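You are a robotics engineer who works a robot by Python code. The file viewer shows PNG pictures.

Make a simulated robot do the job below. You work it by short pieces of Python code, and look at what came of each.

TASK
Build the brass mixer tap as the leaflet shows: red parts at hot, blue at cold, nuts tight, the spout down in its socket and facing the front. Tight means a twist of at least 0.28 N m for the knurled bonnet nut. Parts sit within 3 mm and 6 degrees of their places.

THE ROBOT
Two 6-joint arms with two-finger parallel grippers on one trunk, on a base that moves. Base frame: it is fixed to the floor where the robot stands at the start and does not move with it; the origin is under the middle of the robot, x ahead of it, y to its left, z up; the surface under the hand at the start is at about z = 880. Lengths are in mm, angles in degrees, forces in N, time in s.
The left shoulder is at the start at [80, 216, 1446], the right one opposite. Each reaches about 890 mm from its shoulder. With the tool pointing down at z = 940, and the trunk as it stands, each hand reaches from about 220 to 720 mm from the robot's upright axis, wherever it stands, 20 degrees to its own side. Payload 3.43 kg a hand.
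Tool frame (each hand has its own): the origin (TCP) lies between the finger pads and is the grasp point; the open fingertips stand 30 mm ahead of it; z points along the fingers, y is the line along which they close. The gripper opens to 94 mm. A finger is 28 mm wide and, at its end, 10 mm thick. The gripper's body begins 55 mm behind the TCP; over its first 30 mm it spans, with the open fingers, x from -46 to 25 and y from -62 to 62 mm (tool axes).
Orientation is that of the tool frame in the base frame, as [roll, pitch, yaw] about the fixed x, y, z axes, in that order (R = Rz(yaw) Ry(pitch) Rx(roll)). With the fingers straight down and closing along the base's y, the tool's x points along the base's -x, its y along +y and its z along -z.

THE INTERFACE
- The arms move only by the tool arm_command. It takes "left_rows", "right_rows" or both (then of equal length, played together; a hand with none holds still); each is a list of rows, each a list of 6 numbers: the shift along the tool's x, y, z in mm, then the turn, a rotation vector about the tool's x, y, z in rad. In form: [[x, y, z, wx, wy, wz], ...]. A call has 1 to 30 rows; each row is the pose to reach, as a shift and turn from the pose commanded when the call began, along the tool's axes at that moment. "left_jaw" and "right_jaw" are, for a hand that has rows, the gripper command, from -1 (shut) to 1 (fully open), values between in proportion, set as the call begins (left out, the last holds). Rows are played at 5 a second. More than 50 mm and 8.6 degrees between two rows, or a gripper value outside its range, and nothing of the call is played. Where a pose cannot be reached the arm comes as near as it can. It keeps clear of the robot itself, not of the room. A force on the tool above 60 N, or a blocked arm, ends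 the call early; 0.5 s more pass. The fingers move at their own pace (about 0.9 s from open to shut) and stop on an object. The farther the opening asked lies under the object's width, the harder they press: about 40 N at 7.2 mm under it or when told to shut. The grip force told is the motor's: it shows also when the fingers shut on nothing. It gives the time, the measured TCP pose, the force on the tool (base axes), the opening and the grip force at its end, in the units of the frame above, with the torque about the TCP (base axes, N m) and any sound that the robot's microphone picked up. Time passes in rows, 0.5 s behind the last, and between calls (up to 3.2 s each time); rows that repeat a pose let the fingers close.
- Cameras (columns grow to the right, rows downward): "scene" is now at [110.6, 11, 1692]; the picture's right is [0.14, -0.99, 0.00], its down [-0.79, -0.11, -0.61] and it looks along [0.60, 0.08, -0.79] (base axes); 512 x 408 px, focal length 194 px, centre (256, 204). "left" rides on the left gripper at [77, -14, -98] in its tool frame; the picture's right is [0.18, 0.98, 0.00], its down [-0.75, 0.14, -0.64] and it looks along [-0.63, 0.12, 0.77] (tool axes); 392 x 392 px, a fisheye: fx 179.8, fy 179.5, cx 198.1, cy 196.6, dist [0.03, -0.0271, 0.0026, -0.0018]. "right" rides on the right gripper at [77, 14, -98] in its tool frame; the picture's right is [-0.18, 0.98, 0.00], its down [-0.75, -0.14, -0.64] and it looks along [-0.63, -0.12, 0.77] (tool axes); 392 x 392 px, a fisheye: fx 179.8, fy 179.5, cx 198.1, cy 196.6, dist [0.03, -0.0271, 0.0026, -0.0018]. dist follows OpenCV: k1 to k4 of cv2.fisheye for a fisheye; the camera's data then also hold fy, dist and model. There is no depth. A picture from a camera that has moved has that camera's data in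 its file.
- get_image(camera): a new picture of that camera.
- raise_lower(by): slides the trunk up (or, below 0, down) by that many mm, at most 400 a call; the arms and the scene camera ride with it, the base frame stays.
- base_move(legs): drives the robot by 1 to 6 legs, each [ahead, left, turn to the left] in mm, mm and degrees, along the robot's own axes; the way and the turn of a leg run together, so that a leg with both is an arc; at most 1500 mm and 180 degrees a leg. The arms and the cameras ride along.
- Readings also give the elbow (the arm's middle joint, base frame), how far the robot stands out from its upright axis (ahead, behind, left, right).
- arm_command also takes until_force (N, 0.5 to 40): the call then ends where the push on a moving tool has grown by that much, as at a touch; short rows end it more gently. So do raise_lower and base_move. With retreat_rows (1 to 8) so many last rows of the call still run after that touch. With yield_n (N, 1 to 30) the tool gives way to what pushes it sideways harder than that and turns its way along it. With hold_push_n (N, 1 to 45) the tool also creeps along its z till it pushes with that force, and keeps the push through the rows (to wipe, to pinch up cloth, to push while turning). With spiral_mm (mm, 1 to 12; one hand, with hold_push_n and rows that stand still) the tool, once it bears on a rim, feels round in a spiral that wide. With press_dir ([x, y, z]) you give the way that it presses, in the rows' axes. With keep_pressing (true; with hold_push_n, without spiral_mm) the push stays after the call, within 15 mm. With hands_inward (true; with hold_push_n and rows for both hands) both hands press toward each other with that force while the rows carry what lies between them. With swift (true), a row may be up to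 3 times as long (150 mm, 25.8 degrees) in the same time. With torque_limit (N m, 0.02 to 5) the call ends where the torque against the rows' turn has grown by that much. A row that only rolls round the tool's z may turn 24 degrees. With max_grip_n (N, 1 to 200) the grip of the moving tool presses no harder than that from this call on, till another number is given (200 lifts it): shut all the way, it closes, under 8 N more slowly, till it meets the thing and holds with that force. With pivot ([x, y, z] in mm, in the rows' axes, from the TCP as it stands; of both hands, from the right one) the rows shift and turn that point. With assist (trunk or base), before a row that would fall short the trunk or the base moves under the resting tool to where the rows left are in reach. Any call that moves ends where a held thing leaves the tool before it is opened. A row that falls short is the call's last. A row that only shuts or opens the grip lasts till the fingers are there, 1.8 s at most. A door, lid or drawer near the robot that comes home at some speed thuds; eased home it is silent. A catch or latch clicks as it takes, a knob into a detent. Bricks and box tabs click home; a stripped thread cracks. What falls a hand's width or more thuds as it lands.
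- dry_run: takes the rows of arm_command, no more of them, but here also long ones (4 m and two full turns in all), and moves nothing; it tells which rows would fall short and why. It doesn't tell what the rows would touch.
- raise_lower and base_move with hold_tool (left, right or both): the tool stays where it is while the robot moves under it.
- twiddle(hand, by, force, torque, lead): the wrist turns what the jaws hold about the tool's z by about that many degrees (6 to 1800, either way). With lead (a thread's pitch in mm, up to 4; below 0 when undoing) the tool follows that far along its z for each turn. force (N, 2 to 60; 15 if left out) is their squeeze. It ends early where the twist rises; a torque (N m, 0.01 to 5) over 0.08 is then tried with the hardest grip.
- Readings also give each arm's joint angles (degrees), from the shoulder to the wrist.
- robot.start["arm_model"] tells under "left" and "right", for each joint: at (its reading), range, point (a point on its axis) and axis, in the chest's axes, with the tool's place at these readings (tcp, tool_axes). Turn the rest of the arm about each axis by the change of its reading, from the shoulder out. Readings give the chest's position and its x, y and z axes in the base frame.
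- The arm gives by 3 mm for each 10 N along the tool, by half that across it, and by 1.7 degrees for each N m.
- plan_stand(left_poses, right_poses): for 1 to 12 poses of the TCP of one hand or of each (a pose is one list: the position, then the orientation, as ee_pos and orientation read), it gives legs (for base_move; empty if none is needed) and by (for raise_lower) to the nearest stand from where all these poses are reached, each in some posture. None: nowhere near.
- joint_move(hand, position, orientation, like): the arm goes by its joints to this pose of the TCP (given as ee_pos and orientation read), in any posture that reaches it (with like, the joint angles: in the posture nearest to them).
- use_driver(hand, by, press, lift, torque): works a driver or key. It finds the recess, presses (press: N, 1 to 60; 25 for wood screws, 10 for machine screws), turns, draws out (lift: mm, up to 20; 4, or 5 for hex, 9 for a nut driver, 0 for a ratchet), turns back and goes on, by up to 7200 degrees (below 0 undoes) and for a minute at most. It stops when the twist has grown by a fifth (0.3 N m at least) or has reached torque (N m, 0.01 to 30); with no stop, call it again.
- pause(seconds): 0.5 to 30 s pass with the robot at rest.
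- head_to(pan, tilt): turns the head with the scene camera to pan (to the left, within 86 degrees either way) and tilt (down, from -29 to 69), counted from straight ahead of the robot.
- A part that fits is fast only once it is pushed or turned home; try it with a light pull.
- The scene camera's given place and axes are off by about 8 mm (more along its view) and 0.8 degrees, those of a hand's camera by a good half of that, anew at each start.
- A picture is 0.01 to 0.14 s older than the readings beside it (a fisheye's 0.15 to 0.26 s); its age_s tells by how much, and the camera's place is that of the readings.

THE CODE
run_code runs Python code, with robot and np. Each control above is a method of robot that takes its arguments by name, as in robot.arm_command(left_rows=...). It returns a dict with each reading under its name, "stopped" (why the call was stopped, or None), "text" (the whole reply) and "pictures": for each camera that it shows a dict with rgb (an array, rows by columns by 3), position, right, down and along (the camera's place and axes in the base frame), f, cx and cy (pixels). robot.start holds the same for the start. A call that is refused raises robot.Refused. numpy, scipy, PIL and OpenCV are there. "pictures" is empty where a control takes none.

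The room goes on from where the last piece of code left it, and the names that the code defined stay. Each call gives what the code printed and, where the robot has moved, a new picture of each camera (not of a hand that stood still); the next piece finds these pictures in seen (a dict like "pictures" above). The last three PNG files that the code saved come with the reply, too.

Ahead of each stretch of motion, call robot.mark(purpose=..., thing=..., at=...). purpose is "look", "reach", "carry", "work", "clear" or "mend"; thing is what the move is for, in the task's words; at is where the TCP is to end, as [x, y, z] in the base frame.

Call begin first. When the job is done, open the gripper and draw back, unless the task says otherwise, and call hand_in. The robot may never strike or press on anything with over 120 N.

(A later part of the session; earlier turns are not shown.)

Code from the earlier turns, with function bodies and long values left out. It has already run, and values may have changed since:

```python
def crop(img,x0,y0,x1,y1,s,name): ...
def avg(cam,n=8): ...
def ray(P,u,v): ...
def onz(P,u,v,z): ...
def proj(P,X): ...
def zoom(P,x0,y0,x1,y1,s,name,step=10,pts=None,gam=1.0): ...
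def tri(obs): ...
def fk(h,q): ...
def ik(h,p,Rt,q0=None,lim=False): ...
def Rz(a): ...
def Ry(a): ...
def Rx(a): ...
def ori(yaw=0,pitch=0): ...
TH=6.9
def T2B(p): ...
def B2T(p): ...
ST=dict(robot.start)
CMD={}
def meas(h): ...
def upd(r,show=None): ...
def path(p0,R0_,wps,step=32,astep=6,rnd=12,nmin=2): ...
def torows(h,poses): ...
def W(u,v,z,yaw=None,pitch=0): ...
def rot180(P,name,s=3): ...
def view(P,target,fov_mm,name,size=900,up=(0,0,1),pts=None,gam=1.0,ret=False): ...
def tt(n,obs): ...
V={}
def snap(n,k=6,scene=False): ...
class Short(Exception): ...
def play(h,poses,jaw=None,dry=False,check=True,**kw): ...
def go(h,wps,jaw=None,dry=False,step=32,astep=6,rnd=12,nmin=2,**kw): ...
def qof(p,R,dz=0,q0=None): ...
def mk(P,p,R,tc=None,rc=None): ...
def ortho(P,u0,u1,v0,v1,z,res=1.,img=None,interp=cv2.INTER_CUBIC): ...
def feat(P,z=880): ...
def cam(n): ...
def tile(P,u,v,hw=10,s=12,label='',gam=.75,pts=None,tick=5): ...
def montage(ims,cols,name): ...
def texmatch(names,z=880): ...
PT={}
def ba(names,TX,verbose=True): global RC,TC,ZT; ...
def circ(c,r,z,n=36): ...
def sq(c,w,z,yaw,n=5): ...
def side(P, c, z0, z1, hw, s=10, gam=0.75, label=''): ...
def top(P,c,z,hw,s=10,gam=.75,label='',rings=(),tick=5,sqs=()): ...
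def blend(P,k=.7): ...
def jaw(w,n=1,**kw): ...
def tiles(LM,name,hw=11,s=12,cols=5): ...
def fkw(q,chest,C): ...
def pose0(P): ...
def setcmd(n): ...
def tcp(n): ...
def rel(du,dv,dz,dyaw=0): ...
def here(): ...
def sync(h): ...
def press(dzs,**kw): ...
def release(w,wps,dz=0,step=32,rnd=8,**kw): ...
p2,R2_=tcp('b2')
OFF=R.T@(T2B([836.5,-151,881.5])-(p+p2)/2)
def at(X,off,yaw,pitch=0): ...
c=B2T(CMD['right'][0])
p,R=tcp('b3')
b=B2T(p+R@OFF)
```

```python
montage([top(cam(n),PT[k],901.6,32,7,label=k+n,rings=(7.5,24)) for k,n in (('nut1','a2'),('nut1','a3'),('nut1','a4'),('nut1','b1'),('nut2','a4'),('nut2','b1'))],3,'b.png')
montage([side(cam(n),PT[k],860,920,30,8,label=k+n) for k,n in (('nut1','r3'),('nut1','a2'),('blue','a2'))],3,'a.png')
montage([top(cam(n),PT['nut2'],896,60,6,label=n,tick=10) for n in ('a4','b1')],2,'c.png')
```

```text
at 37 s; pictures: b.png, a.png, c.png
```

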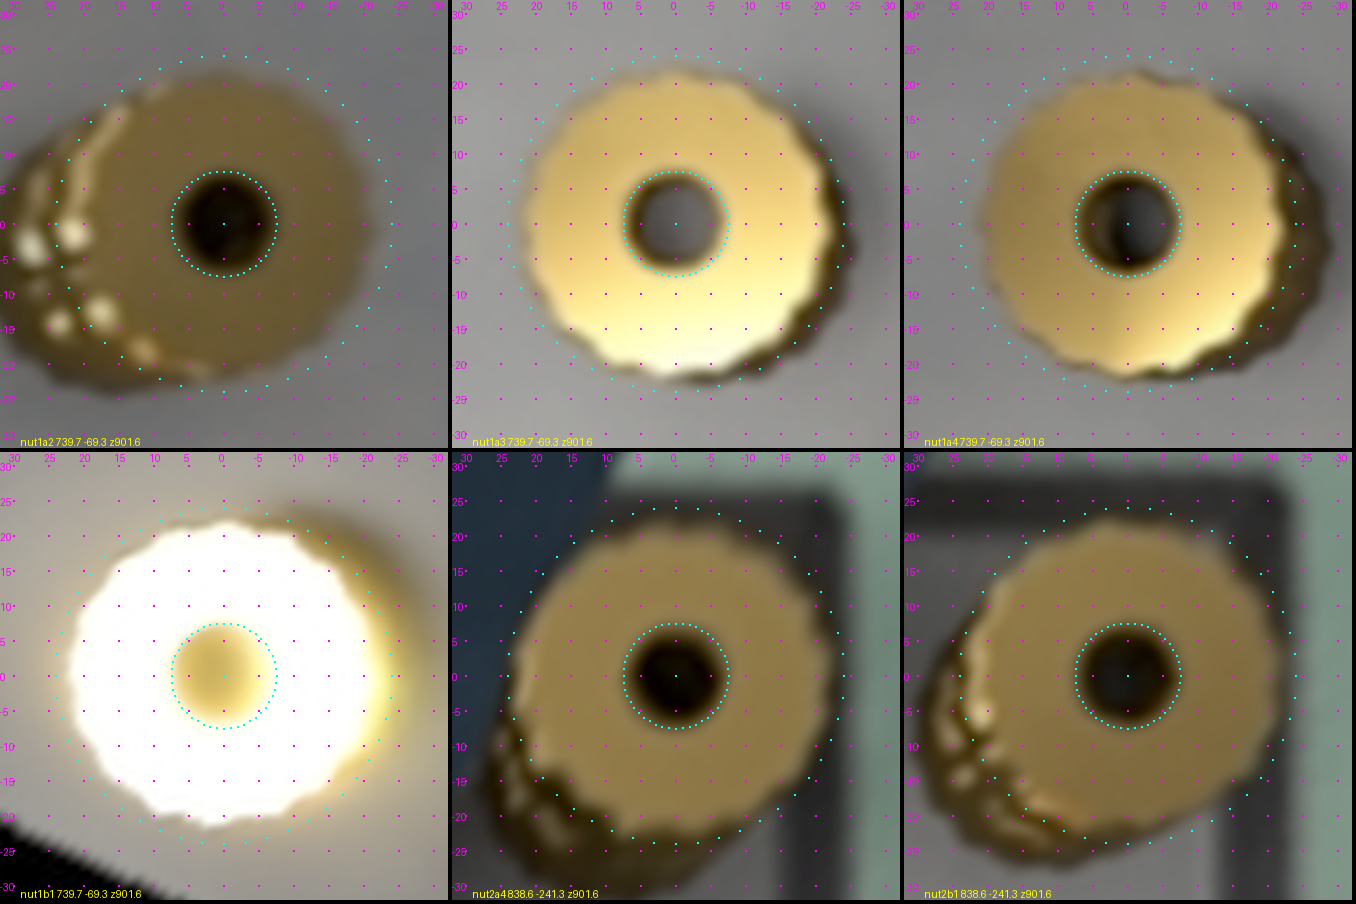

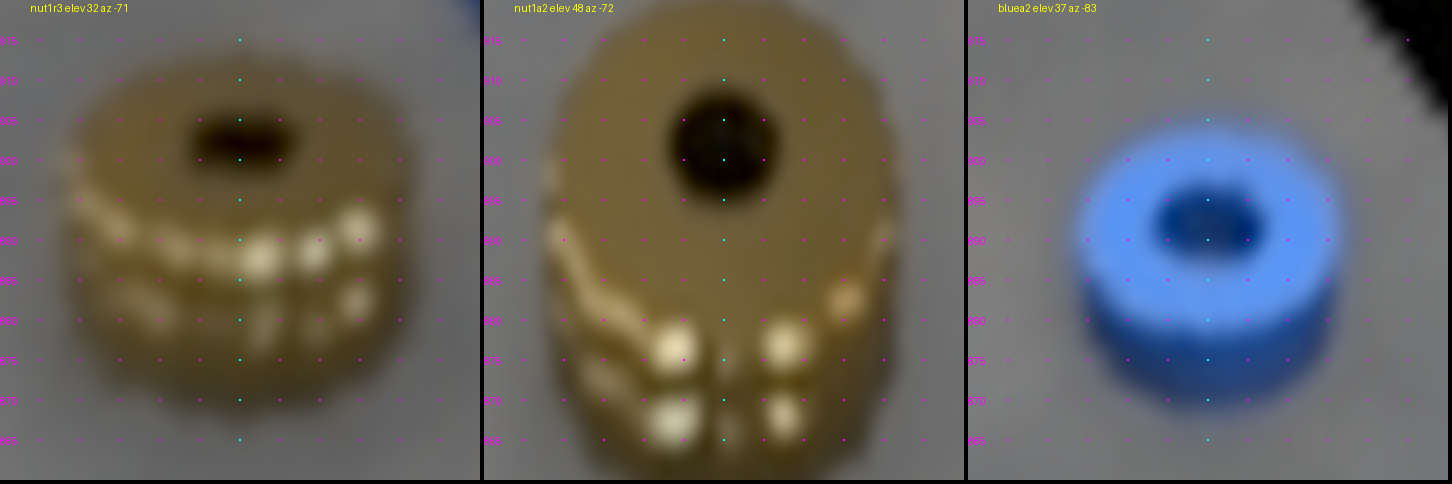

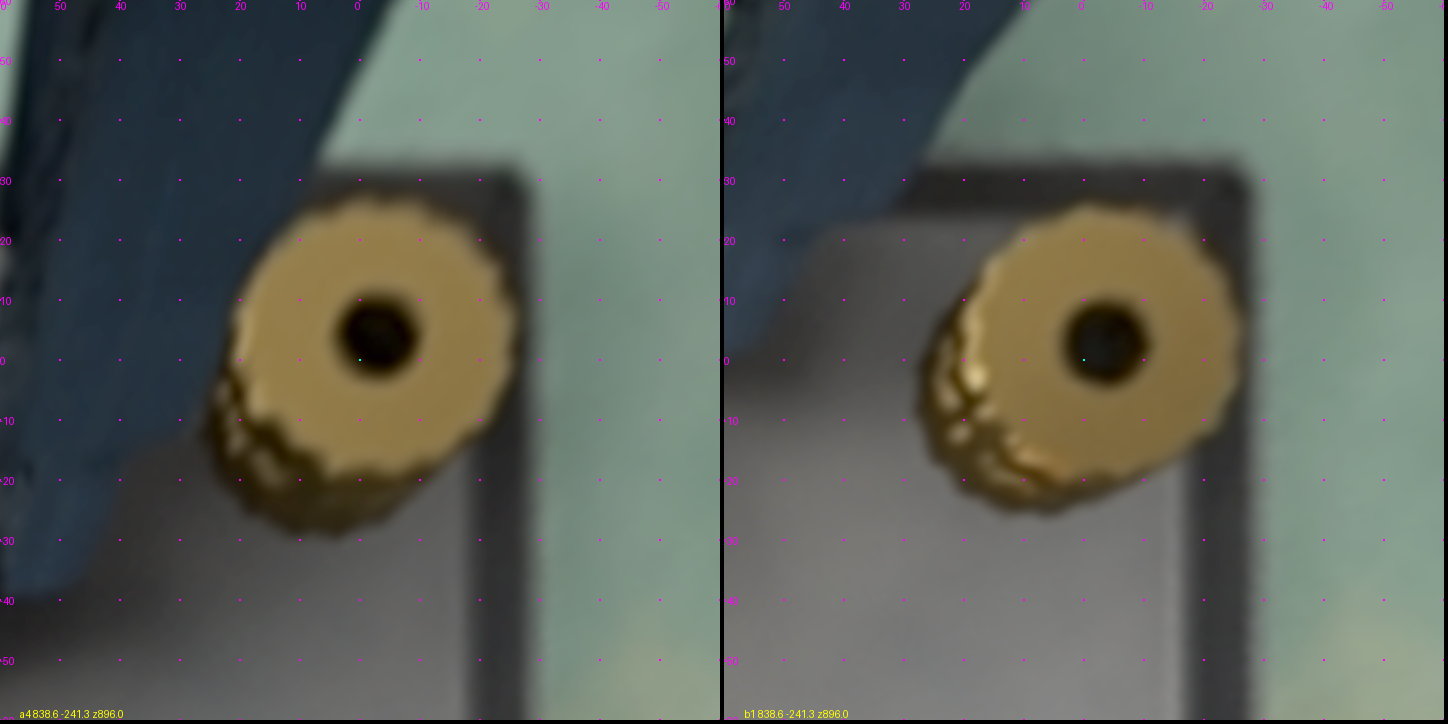

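```python
robot.mark(purpose='clear',thing='red cartridge',at=T2B([857,298.7,1058]).tolist())
release(64,[W(857,298.7,1058)],dz=8.5,step=20)
robot.mark(purpose='reach',thing='bonnet nut',at=T2B([739.7,-69.3,914.5]).tolist())
go('right',[W(815,230,1050),W(770,40,1000),W(739.7,-69.3,965,0),W(739.7,-69.3,945)],step=32,rnd=10)
P=snap('c1',scene=True); print(B2T(tcp('c1')[0]))
montage([top(cam('c1'),PT['nut1'],901.6,32,7,rings=(7.3,22)),top(cam('c1'),PT['blue'],891.4,32,7,rings=(7.3,16))],3,'b.png')
zoom(P,20,0,380,250,3,'a.png',20,gam=.75)
```

```text
t 39.1 T [ 857.46  297.54 1057.2 ] ori [179.8, 0.0, -172.6] F [0.1, 0.8, 0.6] M [-0.01, -0.01, -0.03] w 63.7 gf 0.0 q [-9.4, 44.9, 0.0, 60.2, 0.1, -104.9, 24.1] chest [148.8, 257.9, 1445.7]
>> right joints allow a turn about the tool's z of: [140.0, -190.0]
  meas-cmd [ 0.46 -1.16 -0.8 ] [0.19 0.17 0.13]
t 42.4 T [739.78 -70.59 944.1 ] ori [179.9, -0.4, -173.2] F [-0.1, 0.2, -0.1] M [0.01, 0.01, 0.01] w 63.7 gf 0.1 q [30.8, 14.9, 0.0, 89.6, 0.1, -104.9, -15.7] chest [149.2, 257.9, 1445.7]
>> right joints allow a turn about the tool's z of: [180.0, -150.0]
  meas-cmd [ 0.08 -1.29 -0.9 ] [ 0.05  0.41 -0.1 ]
[739.9  -69.69 943.84]
at 42 s; pictures: scene, right, b.png, a.png
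```

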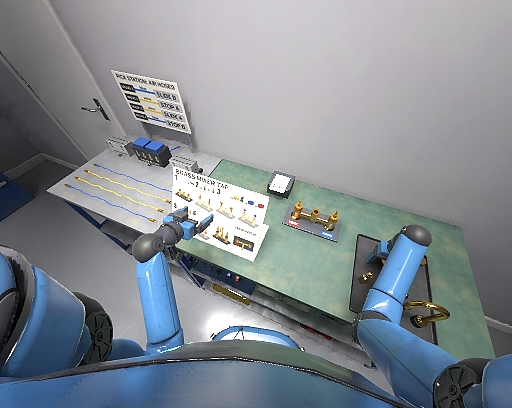

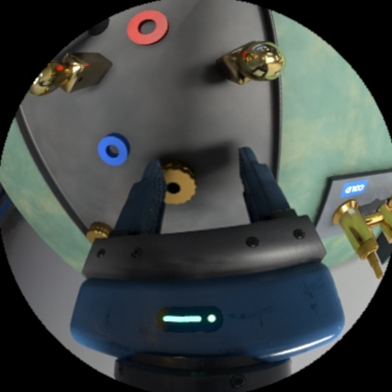

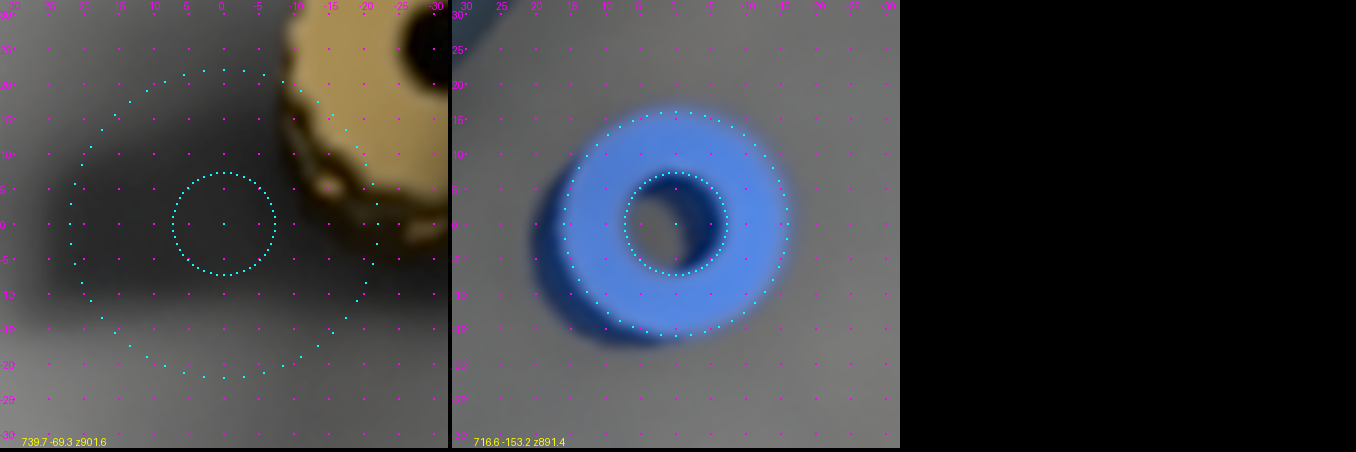

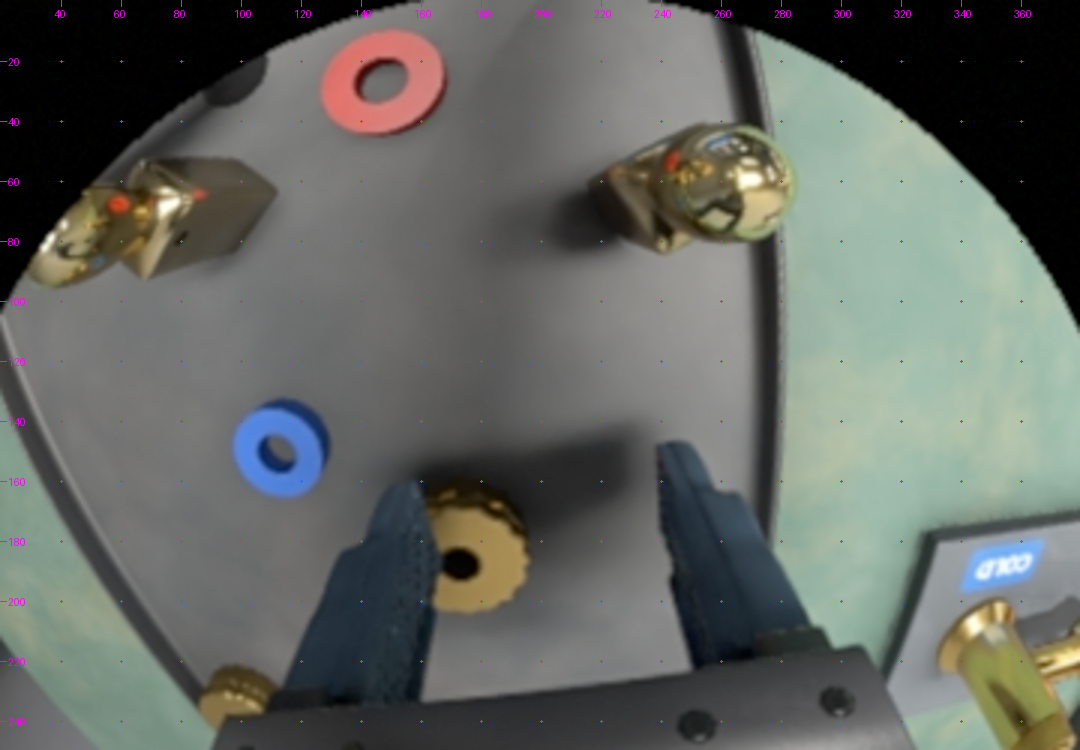

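```python
P=snap('c1b',scene=True)
n1=B2T(onz(cam('c1b'),172.8,187.6,901.6)); print(n1)
montage([top(cam(n),n1,901.6,32,7,rings=(7.3,22)) for n in ('c1','c1b')],3,'b.png')
montage([tile(V[n],390,280,50,5,n,tick=20) for n in ('s_a6','s_b1','s_c1')],3,'a.png')
montage([top(cam(n),PT['nut1'],901.6,60,4,label=n,tick=10) for n in ('b3','b5')],3,'c.png')
```

```text
[ 764.82 -101.05  901.6 ]
at 42 s; pictures: b.png, a.png, c.png
```

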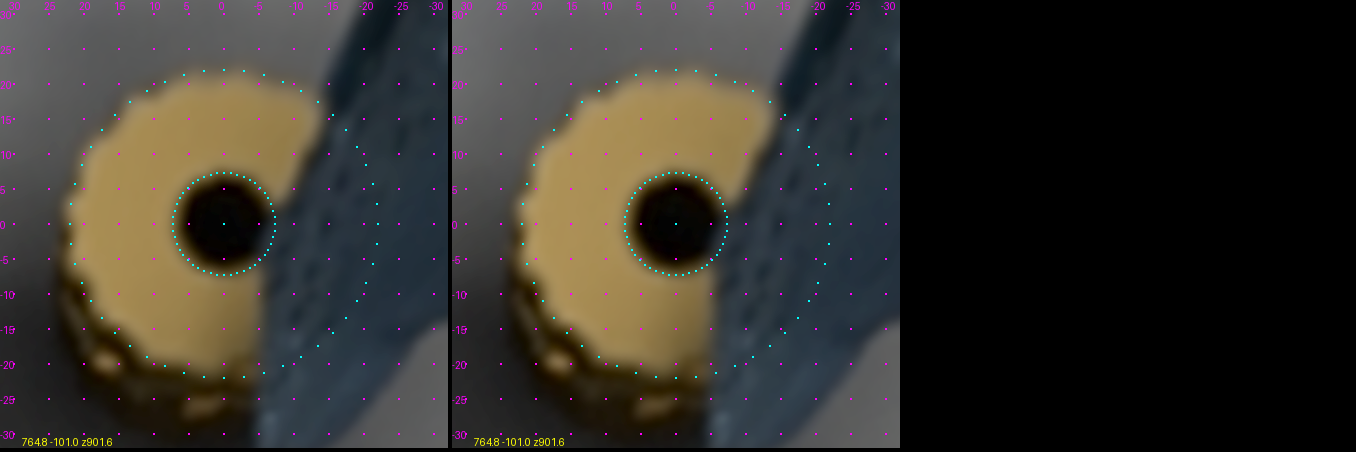

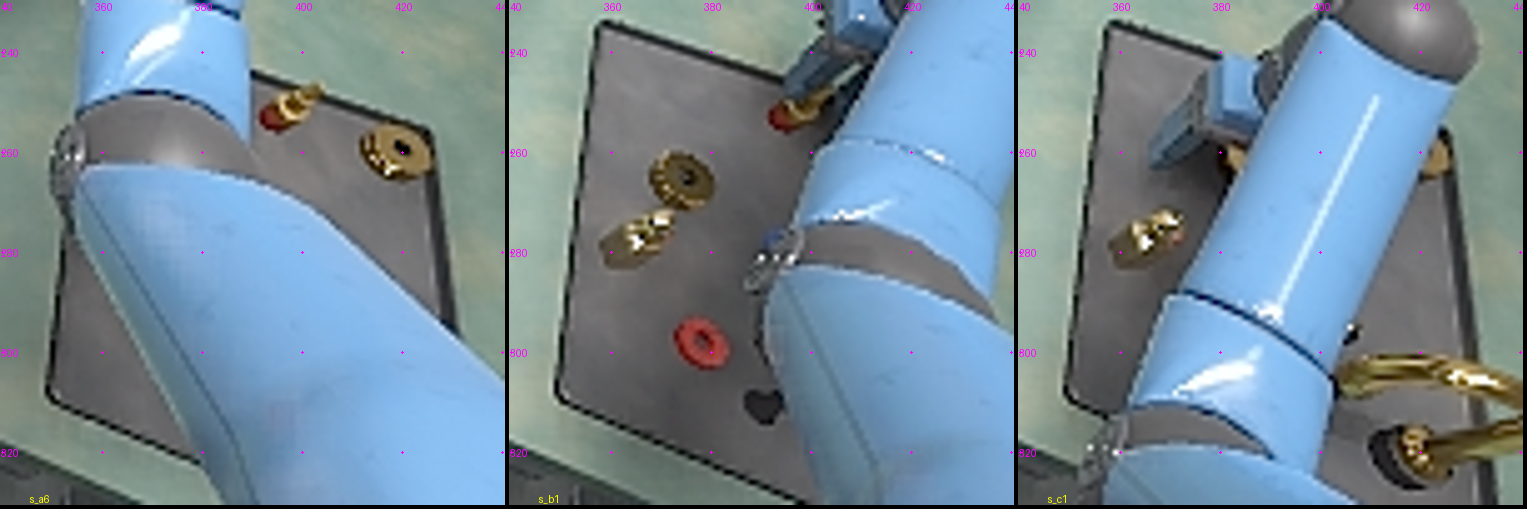

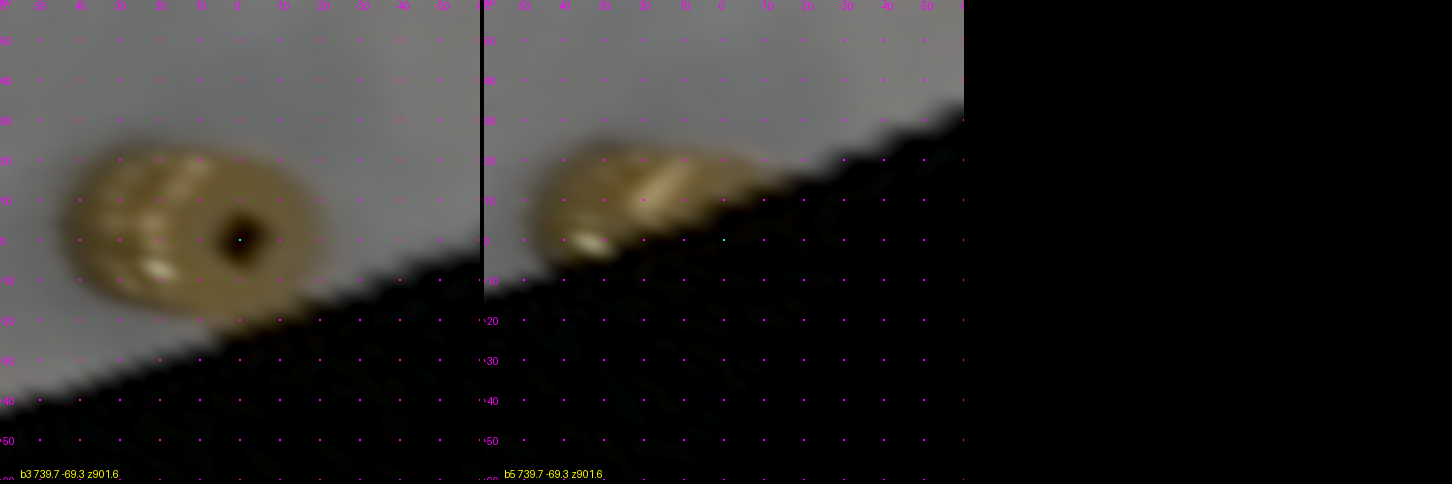

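```python
setcmd('c1')
robot.mark(purpose='reach',thing='bonnet nut',at=T2B([765,-101,914.5]).tolist())
go('right',[W(765,-101.1,942,0),W(765,-101.1,914.5)],step=16,rnd=3)
P=snap('c2'); print(B2T(tcp('c2')[0]))
montage([top(cam('c2'),n1,901.6,32,7,rings=(7.3,22)),top(cam('c2'),PT['blue'],891.4,32,7,rings=(7.3,16))],3,'b.png')
```

```text
tcp [739.9  -69.69 943.84]
t 43.8 T [ 764.73 -102.41  932.2 ] ori [-178.2, 1.2, -173.3] F [-4.9, -0.2, 35.6] M [-1.15, -0.11, -0.11] w 63.7 gf 0.1 q [33.1, 19.9, 0.0, 79.6, -1.2, -98.1, -18.1] chest [141.0, 260.1, 1446.2]
>> right joints allow a turn about the tool's z of: [190.0, -150.0]
  meas-cmd [-0.27 -1.31 17.7 ] [-1.65 -1.4  -0.22]
Traceback (most recent call last):
  File "code36", line 4, in <module>
    go('right',[W(765,-101.1,942,0),W(765,-101.1,914.5)],step=16,rnd=3)
    ~~^^^^^^^^^^^^^^^^^^^^^^^^^^^^^^^^^^^^^^^^^^^^^^^^^^^^^^^^^^^^^^^^^
  File "code15", line 21, in go
    return play(h,path(*CMD[h],wps,step,astep,rnd,nmin),jaw,dry,**kw)
  File "code15", line 17, in play
    if not soft: raise Short('move did not end as planned')
                 ^^^^^^^^^^^^^^^^^^^^^^^^^^^^^^^^^^^^^^^^^^
Short: move did not end as planned
at 44 s; pictures: scene, right, left
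```

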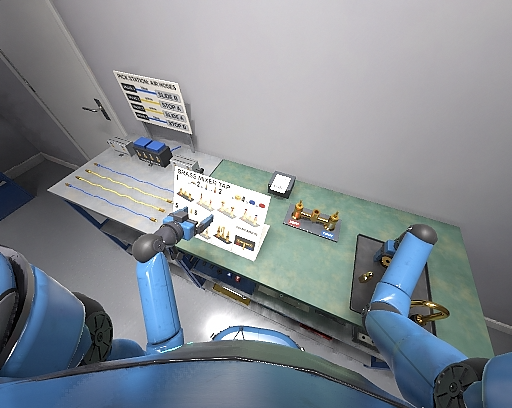

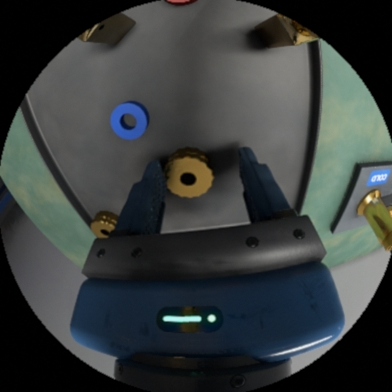

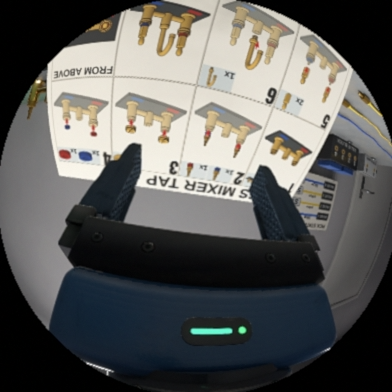

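```python
P=snap('c2')
CMD['right']=W(765,-101.1,914.5,0)
robot.mark(purpose='mend',thing='bonnet nut',at=T2B([765,-101,939]).tolist())
go('right',[W(765,-101.1,939)],step=14)
P=snap('c3'); print(B2T(tcp('c3')[0]))
n1=B2T(onz(cam('c2'),188.5,178.5,901.6)); print(n1)
montage([top(cam(n),n1,901.6,32,7,rings=(7.3,22)) for n in ('c2','c3')]+[top(cam('c3'),PT['blue'],891.4,32,7,rings=(7.3,16))],3,'b.png')
```

```text
t 45.0 T [ 765.65 -100.71  938.8 ] ori [-179.9, 0.3, -173.1] F [0.3, -0.1, -0.3] M [0.05, -0.03, -0.02] w 63.7 gf 0.0 q [33.6, 19.8, 0.0, 81.6, 0.0, -101.2, -18.6] chest [148.0, 257.5, 1445.2]
>> right joints allow a turn about the tool's z of: [190.0, -150.0]
  meas-cmd [ 0.65  0.39 -0.2 ] [-0.06 -0.31 -0.  ]
[ 764.32 -101.11  939.18]
[ 776.46 -114.05  901.6 ]
at 45 s; pictures: scene, right, left, b.png
```

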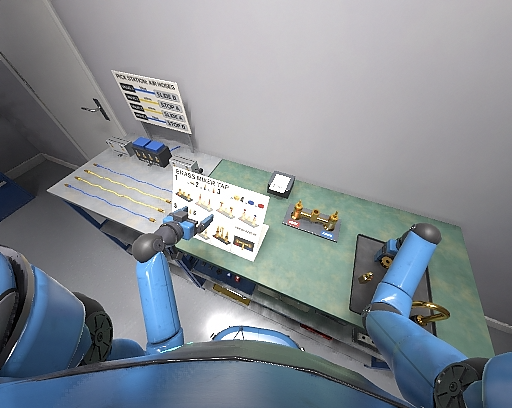

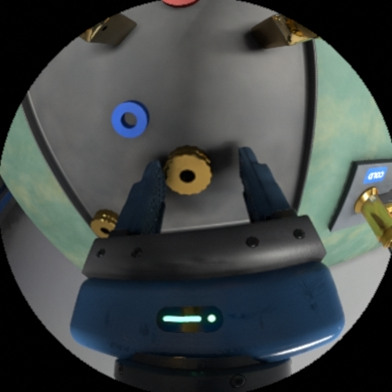

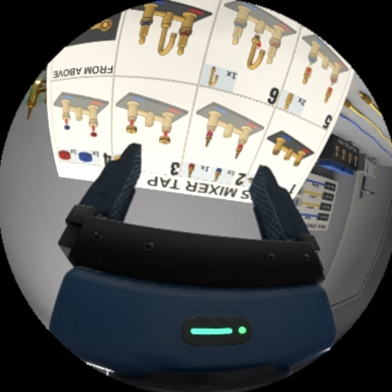

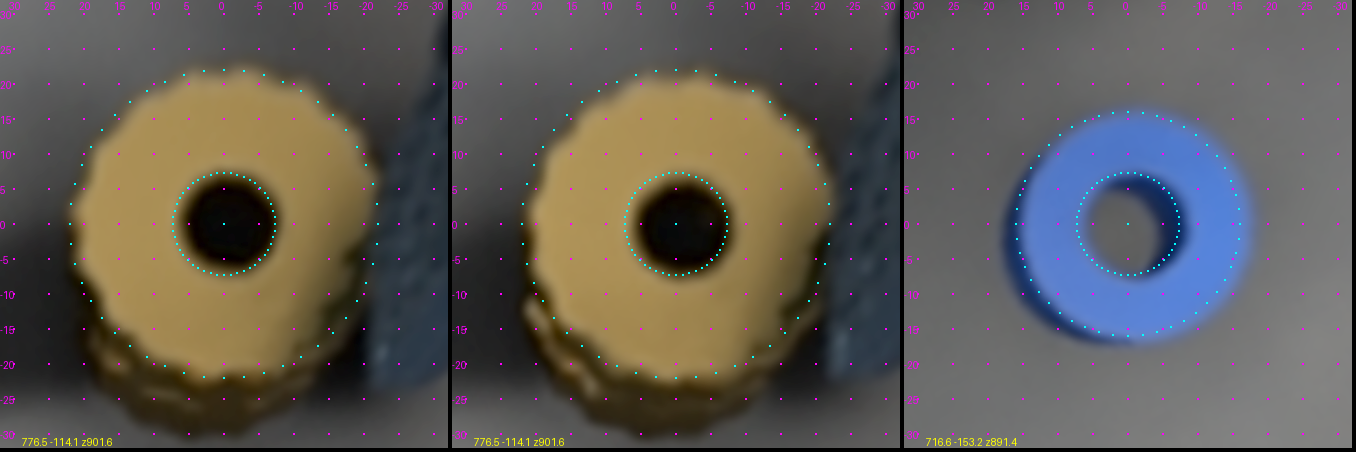

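```python
setcmd('c3')
robot.mark(purpose='reach',thing='bonnet nut',at=T2B([776,-115,914.5]).tolist())
r=go('right',[W(776,-114.9,938,0),W(776,-114.9,914.5)],step=10,rnd=2,until_force=5)
P=snap('c4'); print(B2T(tcp('c4')[0]))
c=B2T(tcp('c4')[0])
montage([top(cam('c4'),c,901.6,32,7,rings=(7.3,22))]+[top(cam('c4'),PT['blue'],891.4,32,7,rings=(7.3,16))],3,'b.png')
```

```text
tcp [ 764.32 -101.11  939.18]
t 47.1 T [ 775.87 -115.25  913.9 ] ori [-179.8, -0.2, -173.2] F [0.3, 0.6, -0.4] M [-0.02, 0.02, -0.01] w 63.7 gf 0.0 q [34.6, 22.6, 0.0, 73.0, -0.2, -95.7, -19.5] chest [149.5, 257.0, 1446.4]
>> right joints allow a turn about the tool's z of: [190.0, -150.0]
  meas-cmd [-0.13 -0.35 -0.6 ] [-0.22  0.17 -0.1 ]
[ 776.25 -114.97  915.04]
at 47 s; pictures: scene, right, b.png
```

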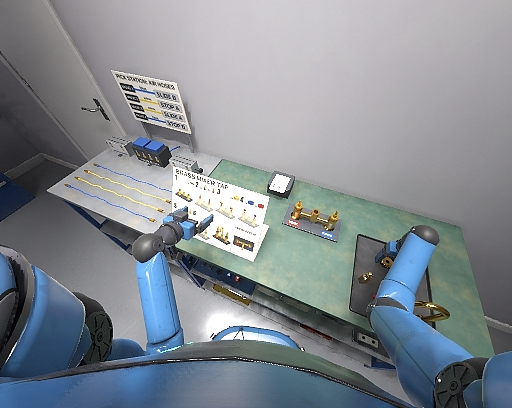

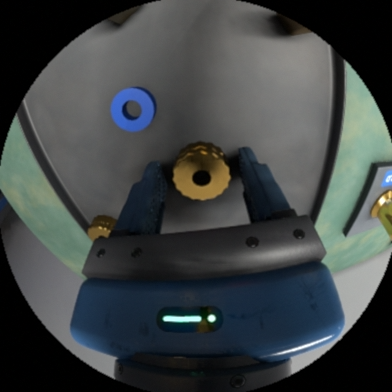

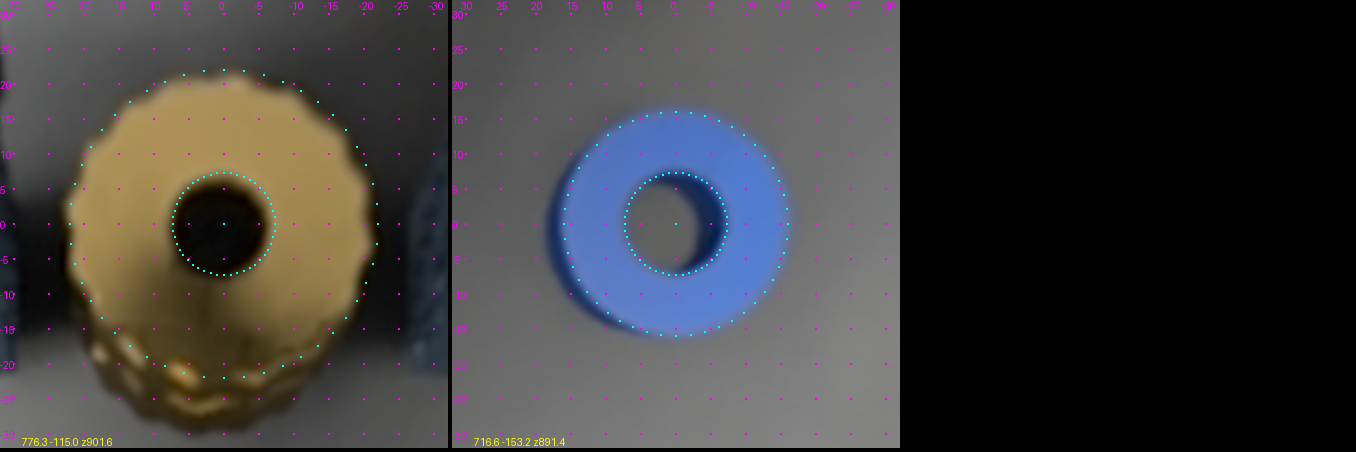

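```python
jaw(0,max_grip_n=30)
assert 38<ST['right_grip_width']<46
P=snap('c5'); setcmd('c4')
HOT=np.array([858.7,298.8]); COLD=np.array([859.2,138.4]); MID=(HOT+COLD)/2
robot.mark(purpose='carry',thing='bonnet nut',at=T2B([859.3,298.8,1000]).tolist())
go('right',[W(776.2,-115,955),W(820,0,1020),W(862,90,1062),W(864,220,1063),W(859.3,298.8,1051,0)])
P=snap('c6'); p,R=tcp('c6'); b=B2T(p+R@[0,0,13.4]); print(B2T(p),b)
montage([top(cam('c6'),b,b[2],30,7,rings=(7.3,22)),top(cam('c6'),HOT,973.5,30,7,rings=(12,17)),top(cam('c6'),MID,968.5,30,7,rings=(9.5,17)),top(cam('c6'),COLD,973.5,30,7,rings=(12,17)),top(cam('c6'),HOT,1012,30,7)],3,'b.png')
```

```text
t 48.4 T [ 776.21 -115.79  914.  ] ori [-179.9, -0.2, -173.1] F [0.1, 0.8, 1.8] M [0.0, 0.01, -0.01] w 43.5 gf 27.7 q [34.5, 22.5, 0.0, 73.1, -0.2, -95.8, -19.5] chest [149.3, 257.1, 1446.4]
>> right joints allow a turn about the tool's z of: [190.0, -150.0]
tcp [ 776.25 -114.97  915.04]
t 52.3 T [ 856.3   297.18 1050.6 ] ori [179.7, 0.0, -173.2] F [-0.1, -0.2, -1.0] M [-0.01, -0.02, -0.03] w 43.5 gf 27.9 q [-9.3, 44.7, 0.0, 59.6, 0.3, -104.2, 24.5] chest [149.6, 257.2, 1446.4]
>> right joints allow a turn about the tool's z of: [140.0, -190.0]
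  meas-cmd [-3.   -1.62 -0.4 ] [ 0.3   0.04 -0.1 ]
[ 857.28  298.32 1051.71] [ 857.27  298.39 1038.31]
at 52 s; pictures: scene, right, b.png
```

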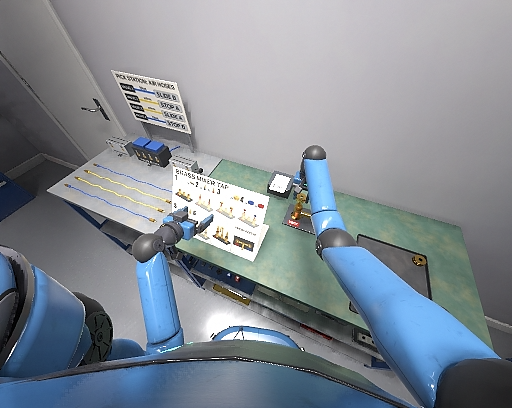

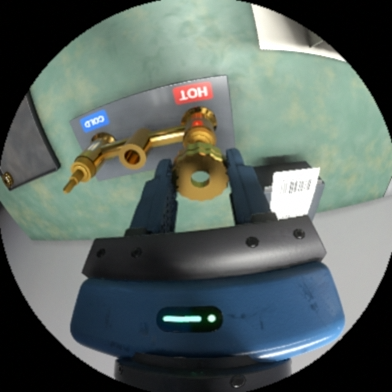

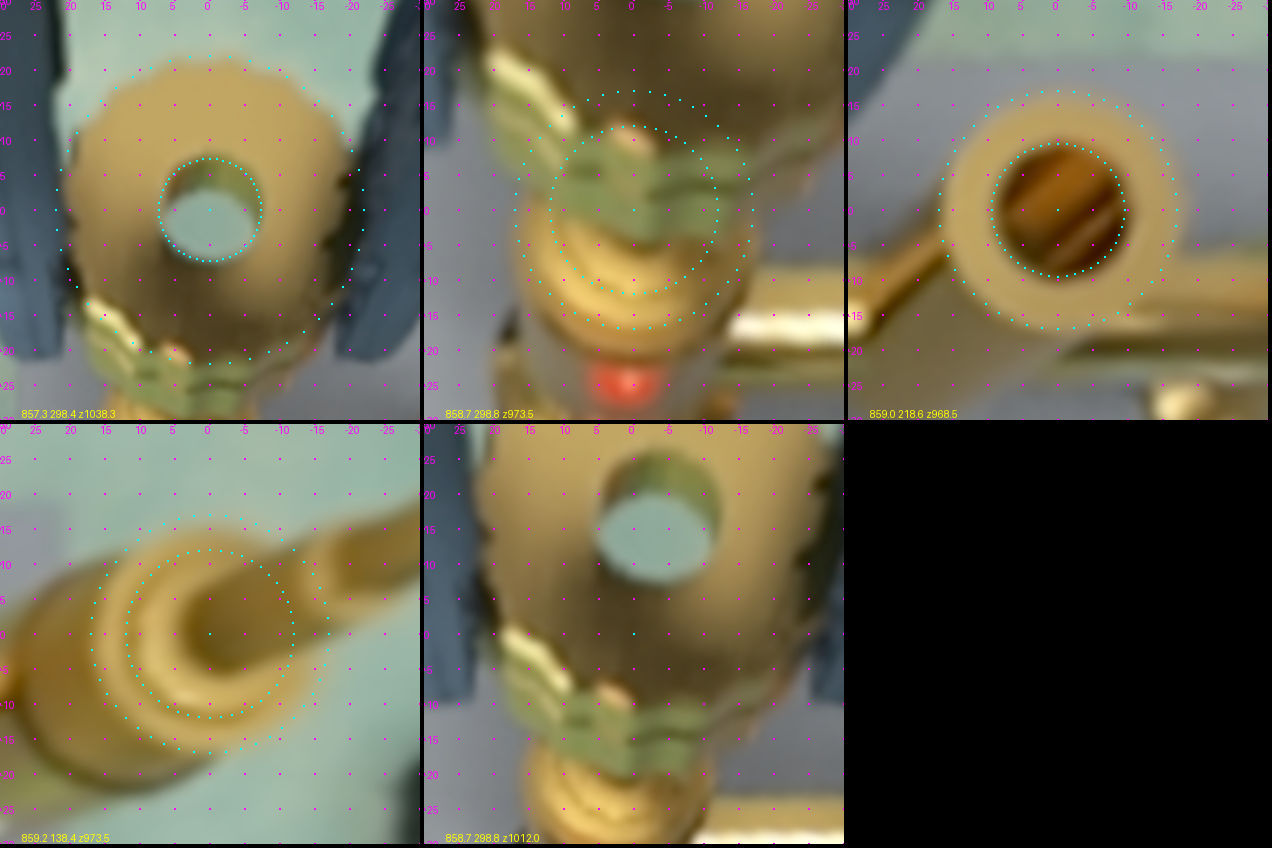

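```python
setcmd('c6')
r=go('right',[W(858.5,298.3,1040,0),W(858.5,298.3,993)],step=6,rnd=2,until_force=5)
P=snap('c7'); p,R=tcp('c7'); b=B2T(p+R@[0,0,13.4]); print(B2T(p),b)
montage([top(cam('c7'),b,b[2],30,9,rings=(7.3,22)),top(cam('c7'),MID,968.5,30,9,rings=(9.5,17))],3,'b.png')
```

```text
tcp [ 857.28  298.32 1051.71]
STOPPED: stopped in row 11 (right hand): the force on the tool changed by as much as was asked; the commanded pose now lies on the row's line, as far along as the tool got
t 55.5 T [ 857.69  297.01 1000.  ] ori [-179.8, 0.2, -172.8] F [0.0, -0.2, -1.8] M [-0.02, -0.01, -0.02] w 43.5 gf 26.8 q [-9.4, 44.5, 0.0, 50.6, -0.2, -95.1, 24.1] chest [149.3, 257.0, 1446.3]
>> right joints allow a turn about the tool's z of: [140.0, -190.0]
>> stopped in row 11 (right hand): the force on the tool changed by as much as was asked; the commanded pose now lies on the row's line, as far along as the tool got
  meas-cmd [-0.81 -1.29  7.  ] [-0.17 -0.22  0.3 ]
[ 858.82  298.14 1000.33] [858.86 298.09 986.93]
at 55 s; pictures: scene, right, b.png
```

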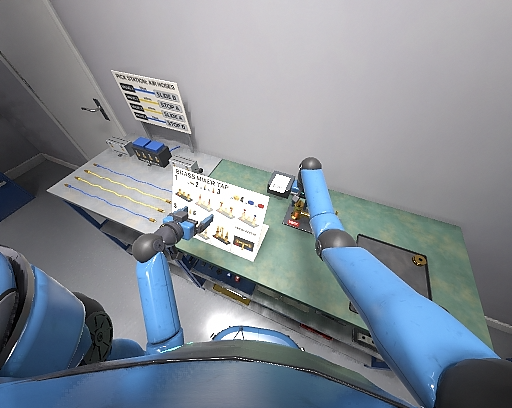

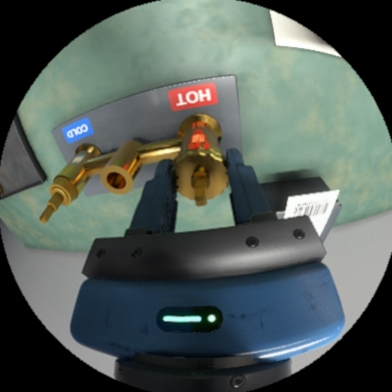

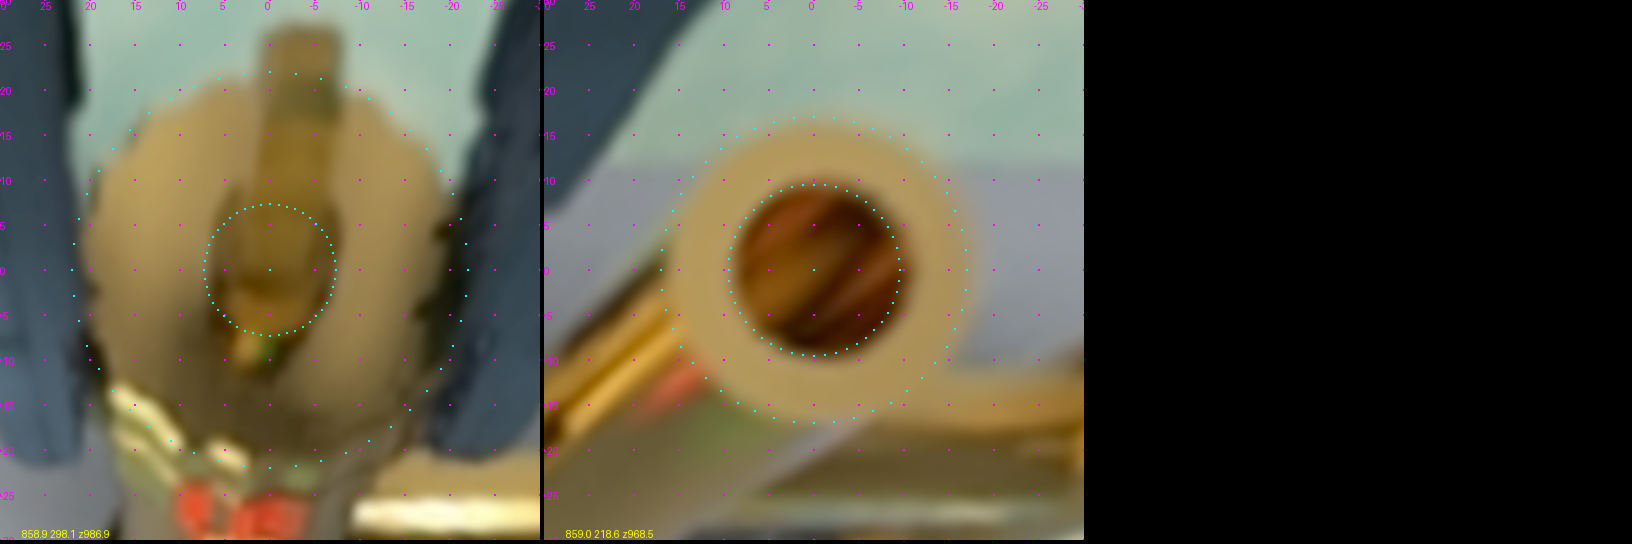

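```python
robot.mark(purpose='work',thing='bonnet nut',at=T2B([858.7,298.3,995]).tolist())
rows=[[0,0,0,0,0,float(np.radians(a))] for a in (0,0,8,24,42,60,78,96,114,130)]
r=upd(robot.arm_command(right_rows=rows,hold_push_n=5,torque_limit=0.25),'right'); sync('right'); print(B2T(here()[0]))
P=snap('c8'); p,R=tcp('c8'); b=B2T(p+R@[0,0,13.4]); print(B2T(p),b)
montage([top(cam('c8'),b,b[2],30,9,rings=(7.3,22)),top(cam('c8'),MID,968.5,30,9,rings=(9.5,17))],3,'b.png')
```

```text
t 57.9 T [856.84 297.42 998.  ] ori [180.0, 0.2, 57.5] F [-3.2, -4.0, 2.9] M [-0.1, 0.27, 0.05] w 43.7 gf 26.8 q [-9.4, 44.4, 0.0, 50.7, -0.1, -95.3, 153.8] chest [148.2, 256.5, 1445.3]
>> right joints allow a turn about the tool's z of: [10.0, -320.0]
[857.13 297.59 999.06]
[856.97 297.82 999.5 ] [856.94 297.8  986.1 ]
at 58 s; pictures: scene, right, b.png
```

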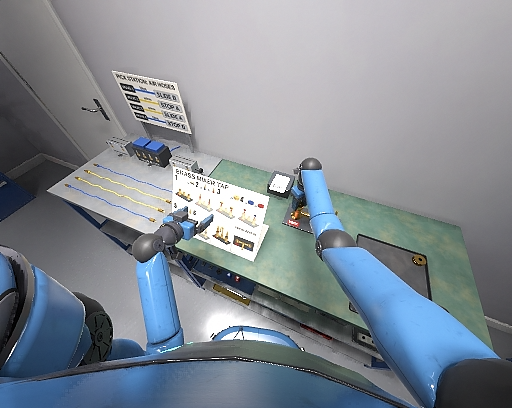

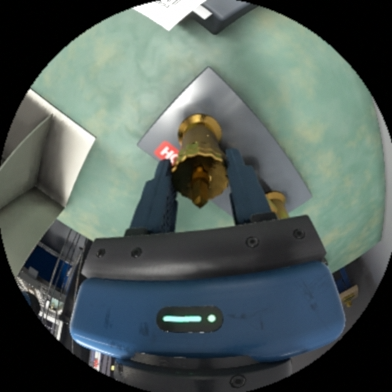

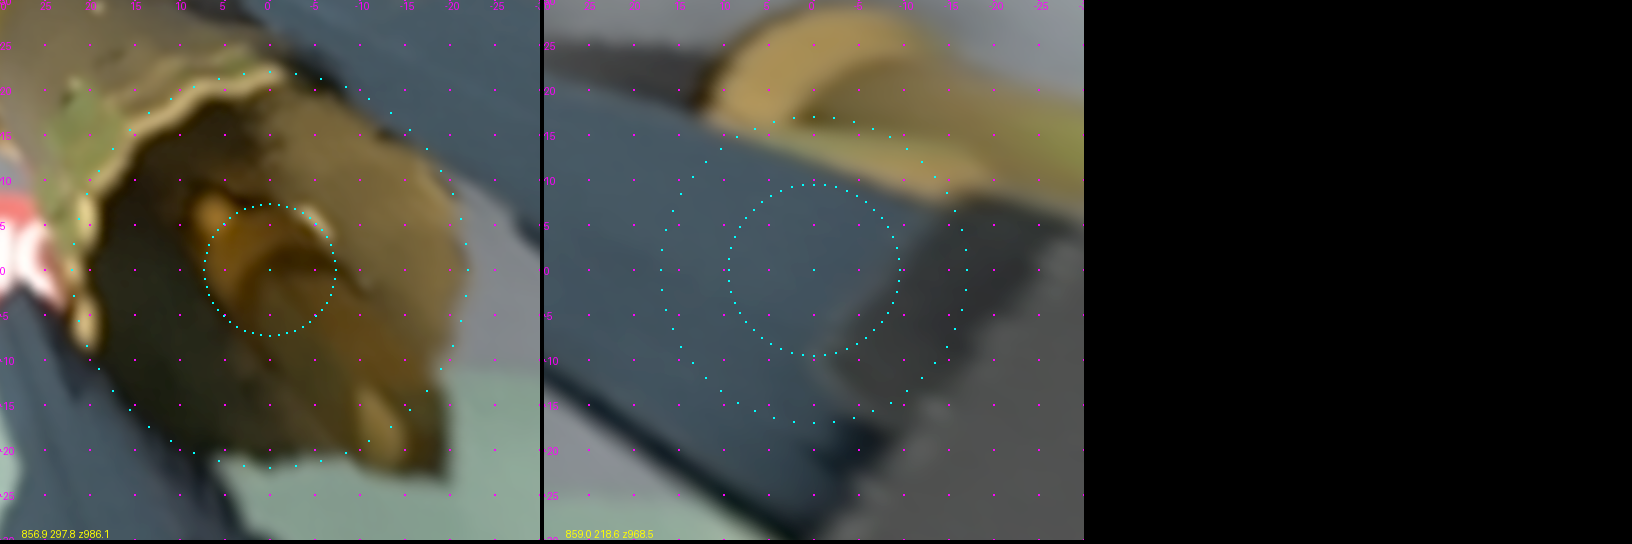

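```python
tiles(dict(ph=(None,['a7','b3','c6','c7','c8']),pb=([922,347,890],['b3','c6','c8']),pc=(None,['a7','b3','c6','c7','c1','c4']),mid=([858.5,218.5,968.5],['a7','b3','c6','c7']),cstem=([859,138.5,1012],['b3','c6','c7']),blue=(None,['b1','c1','c4']),red=([617,-88,891.4],['c1'])),'b.png')
```

```text
at 58 s; pictures: b.png
```

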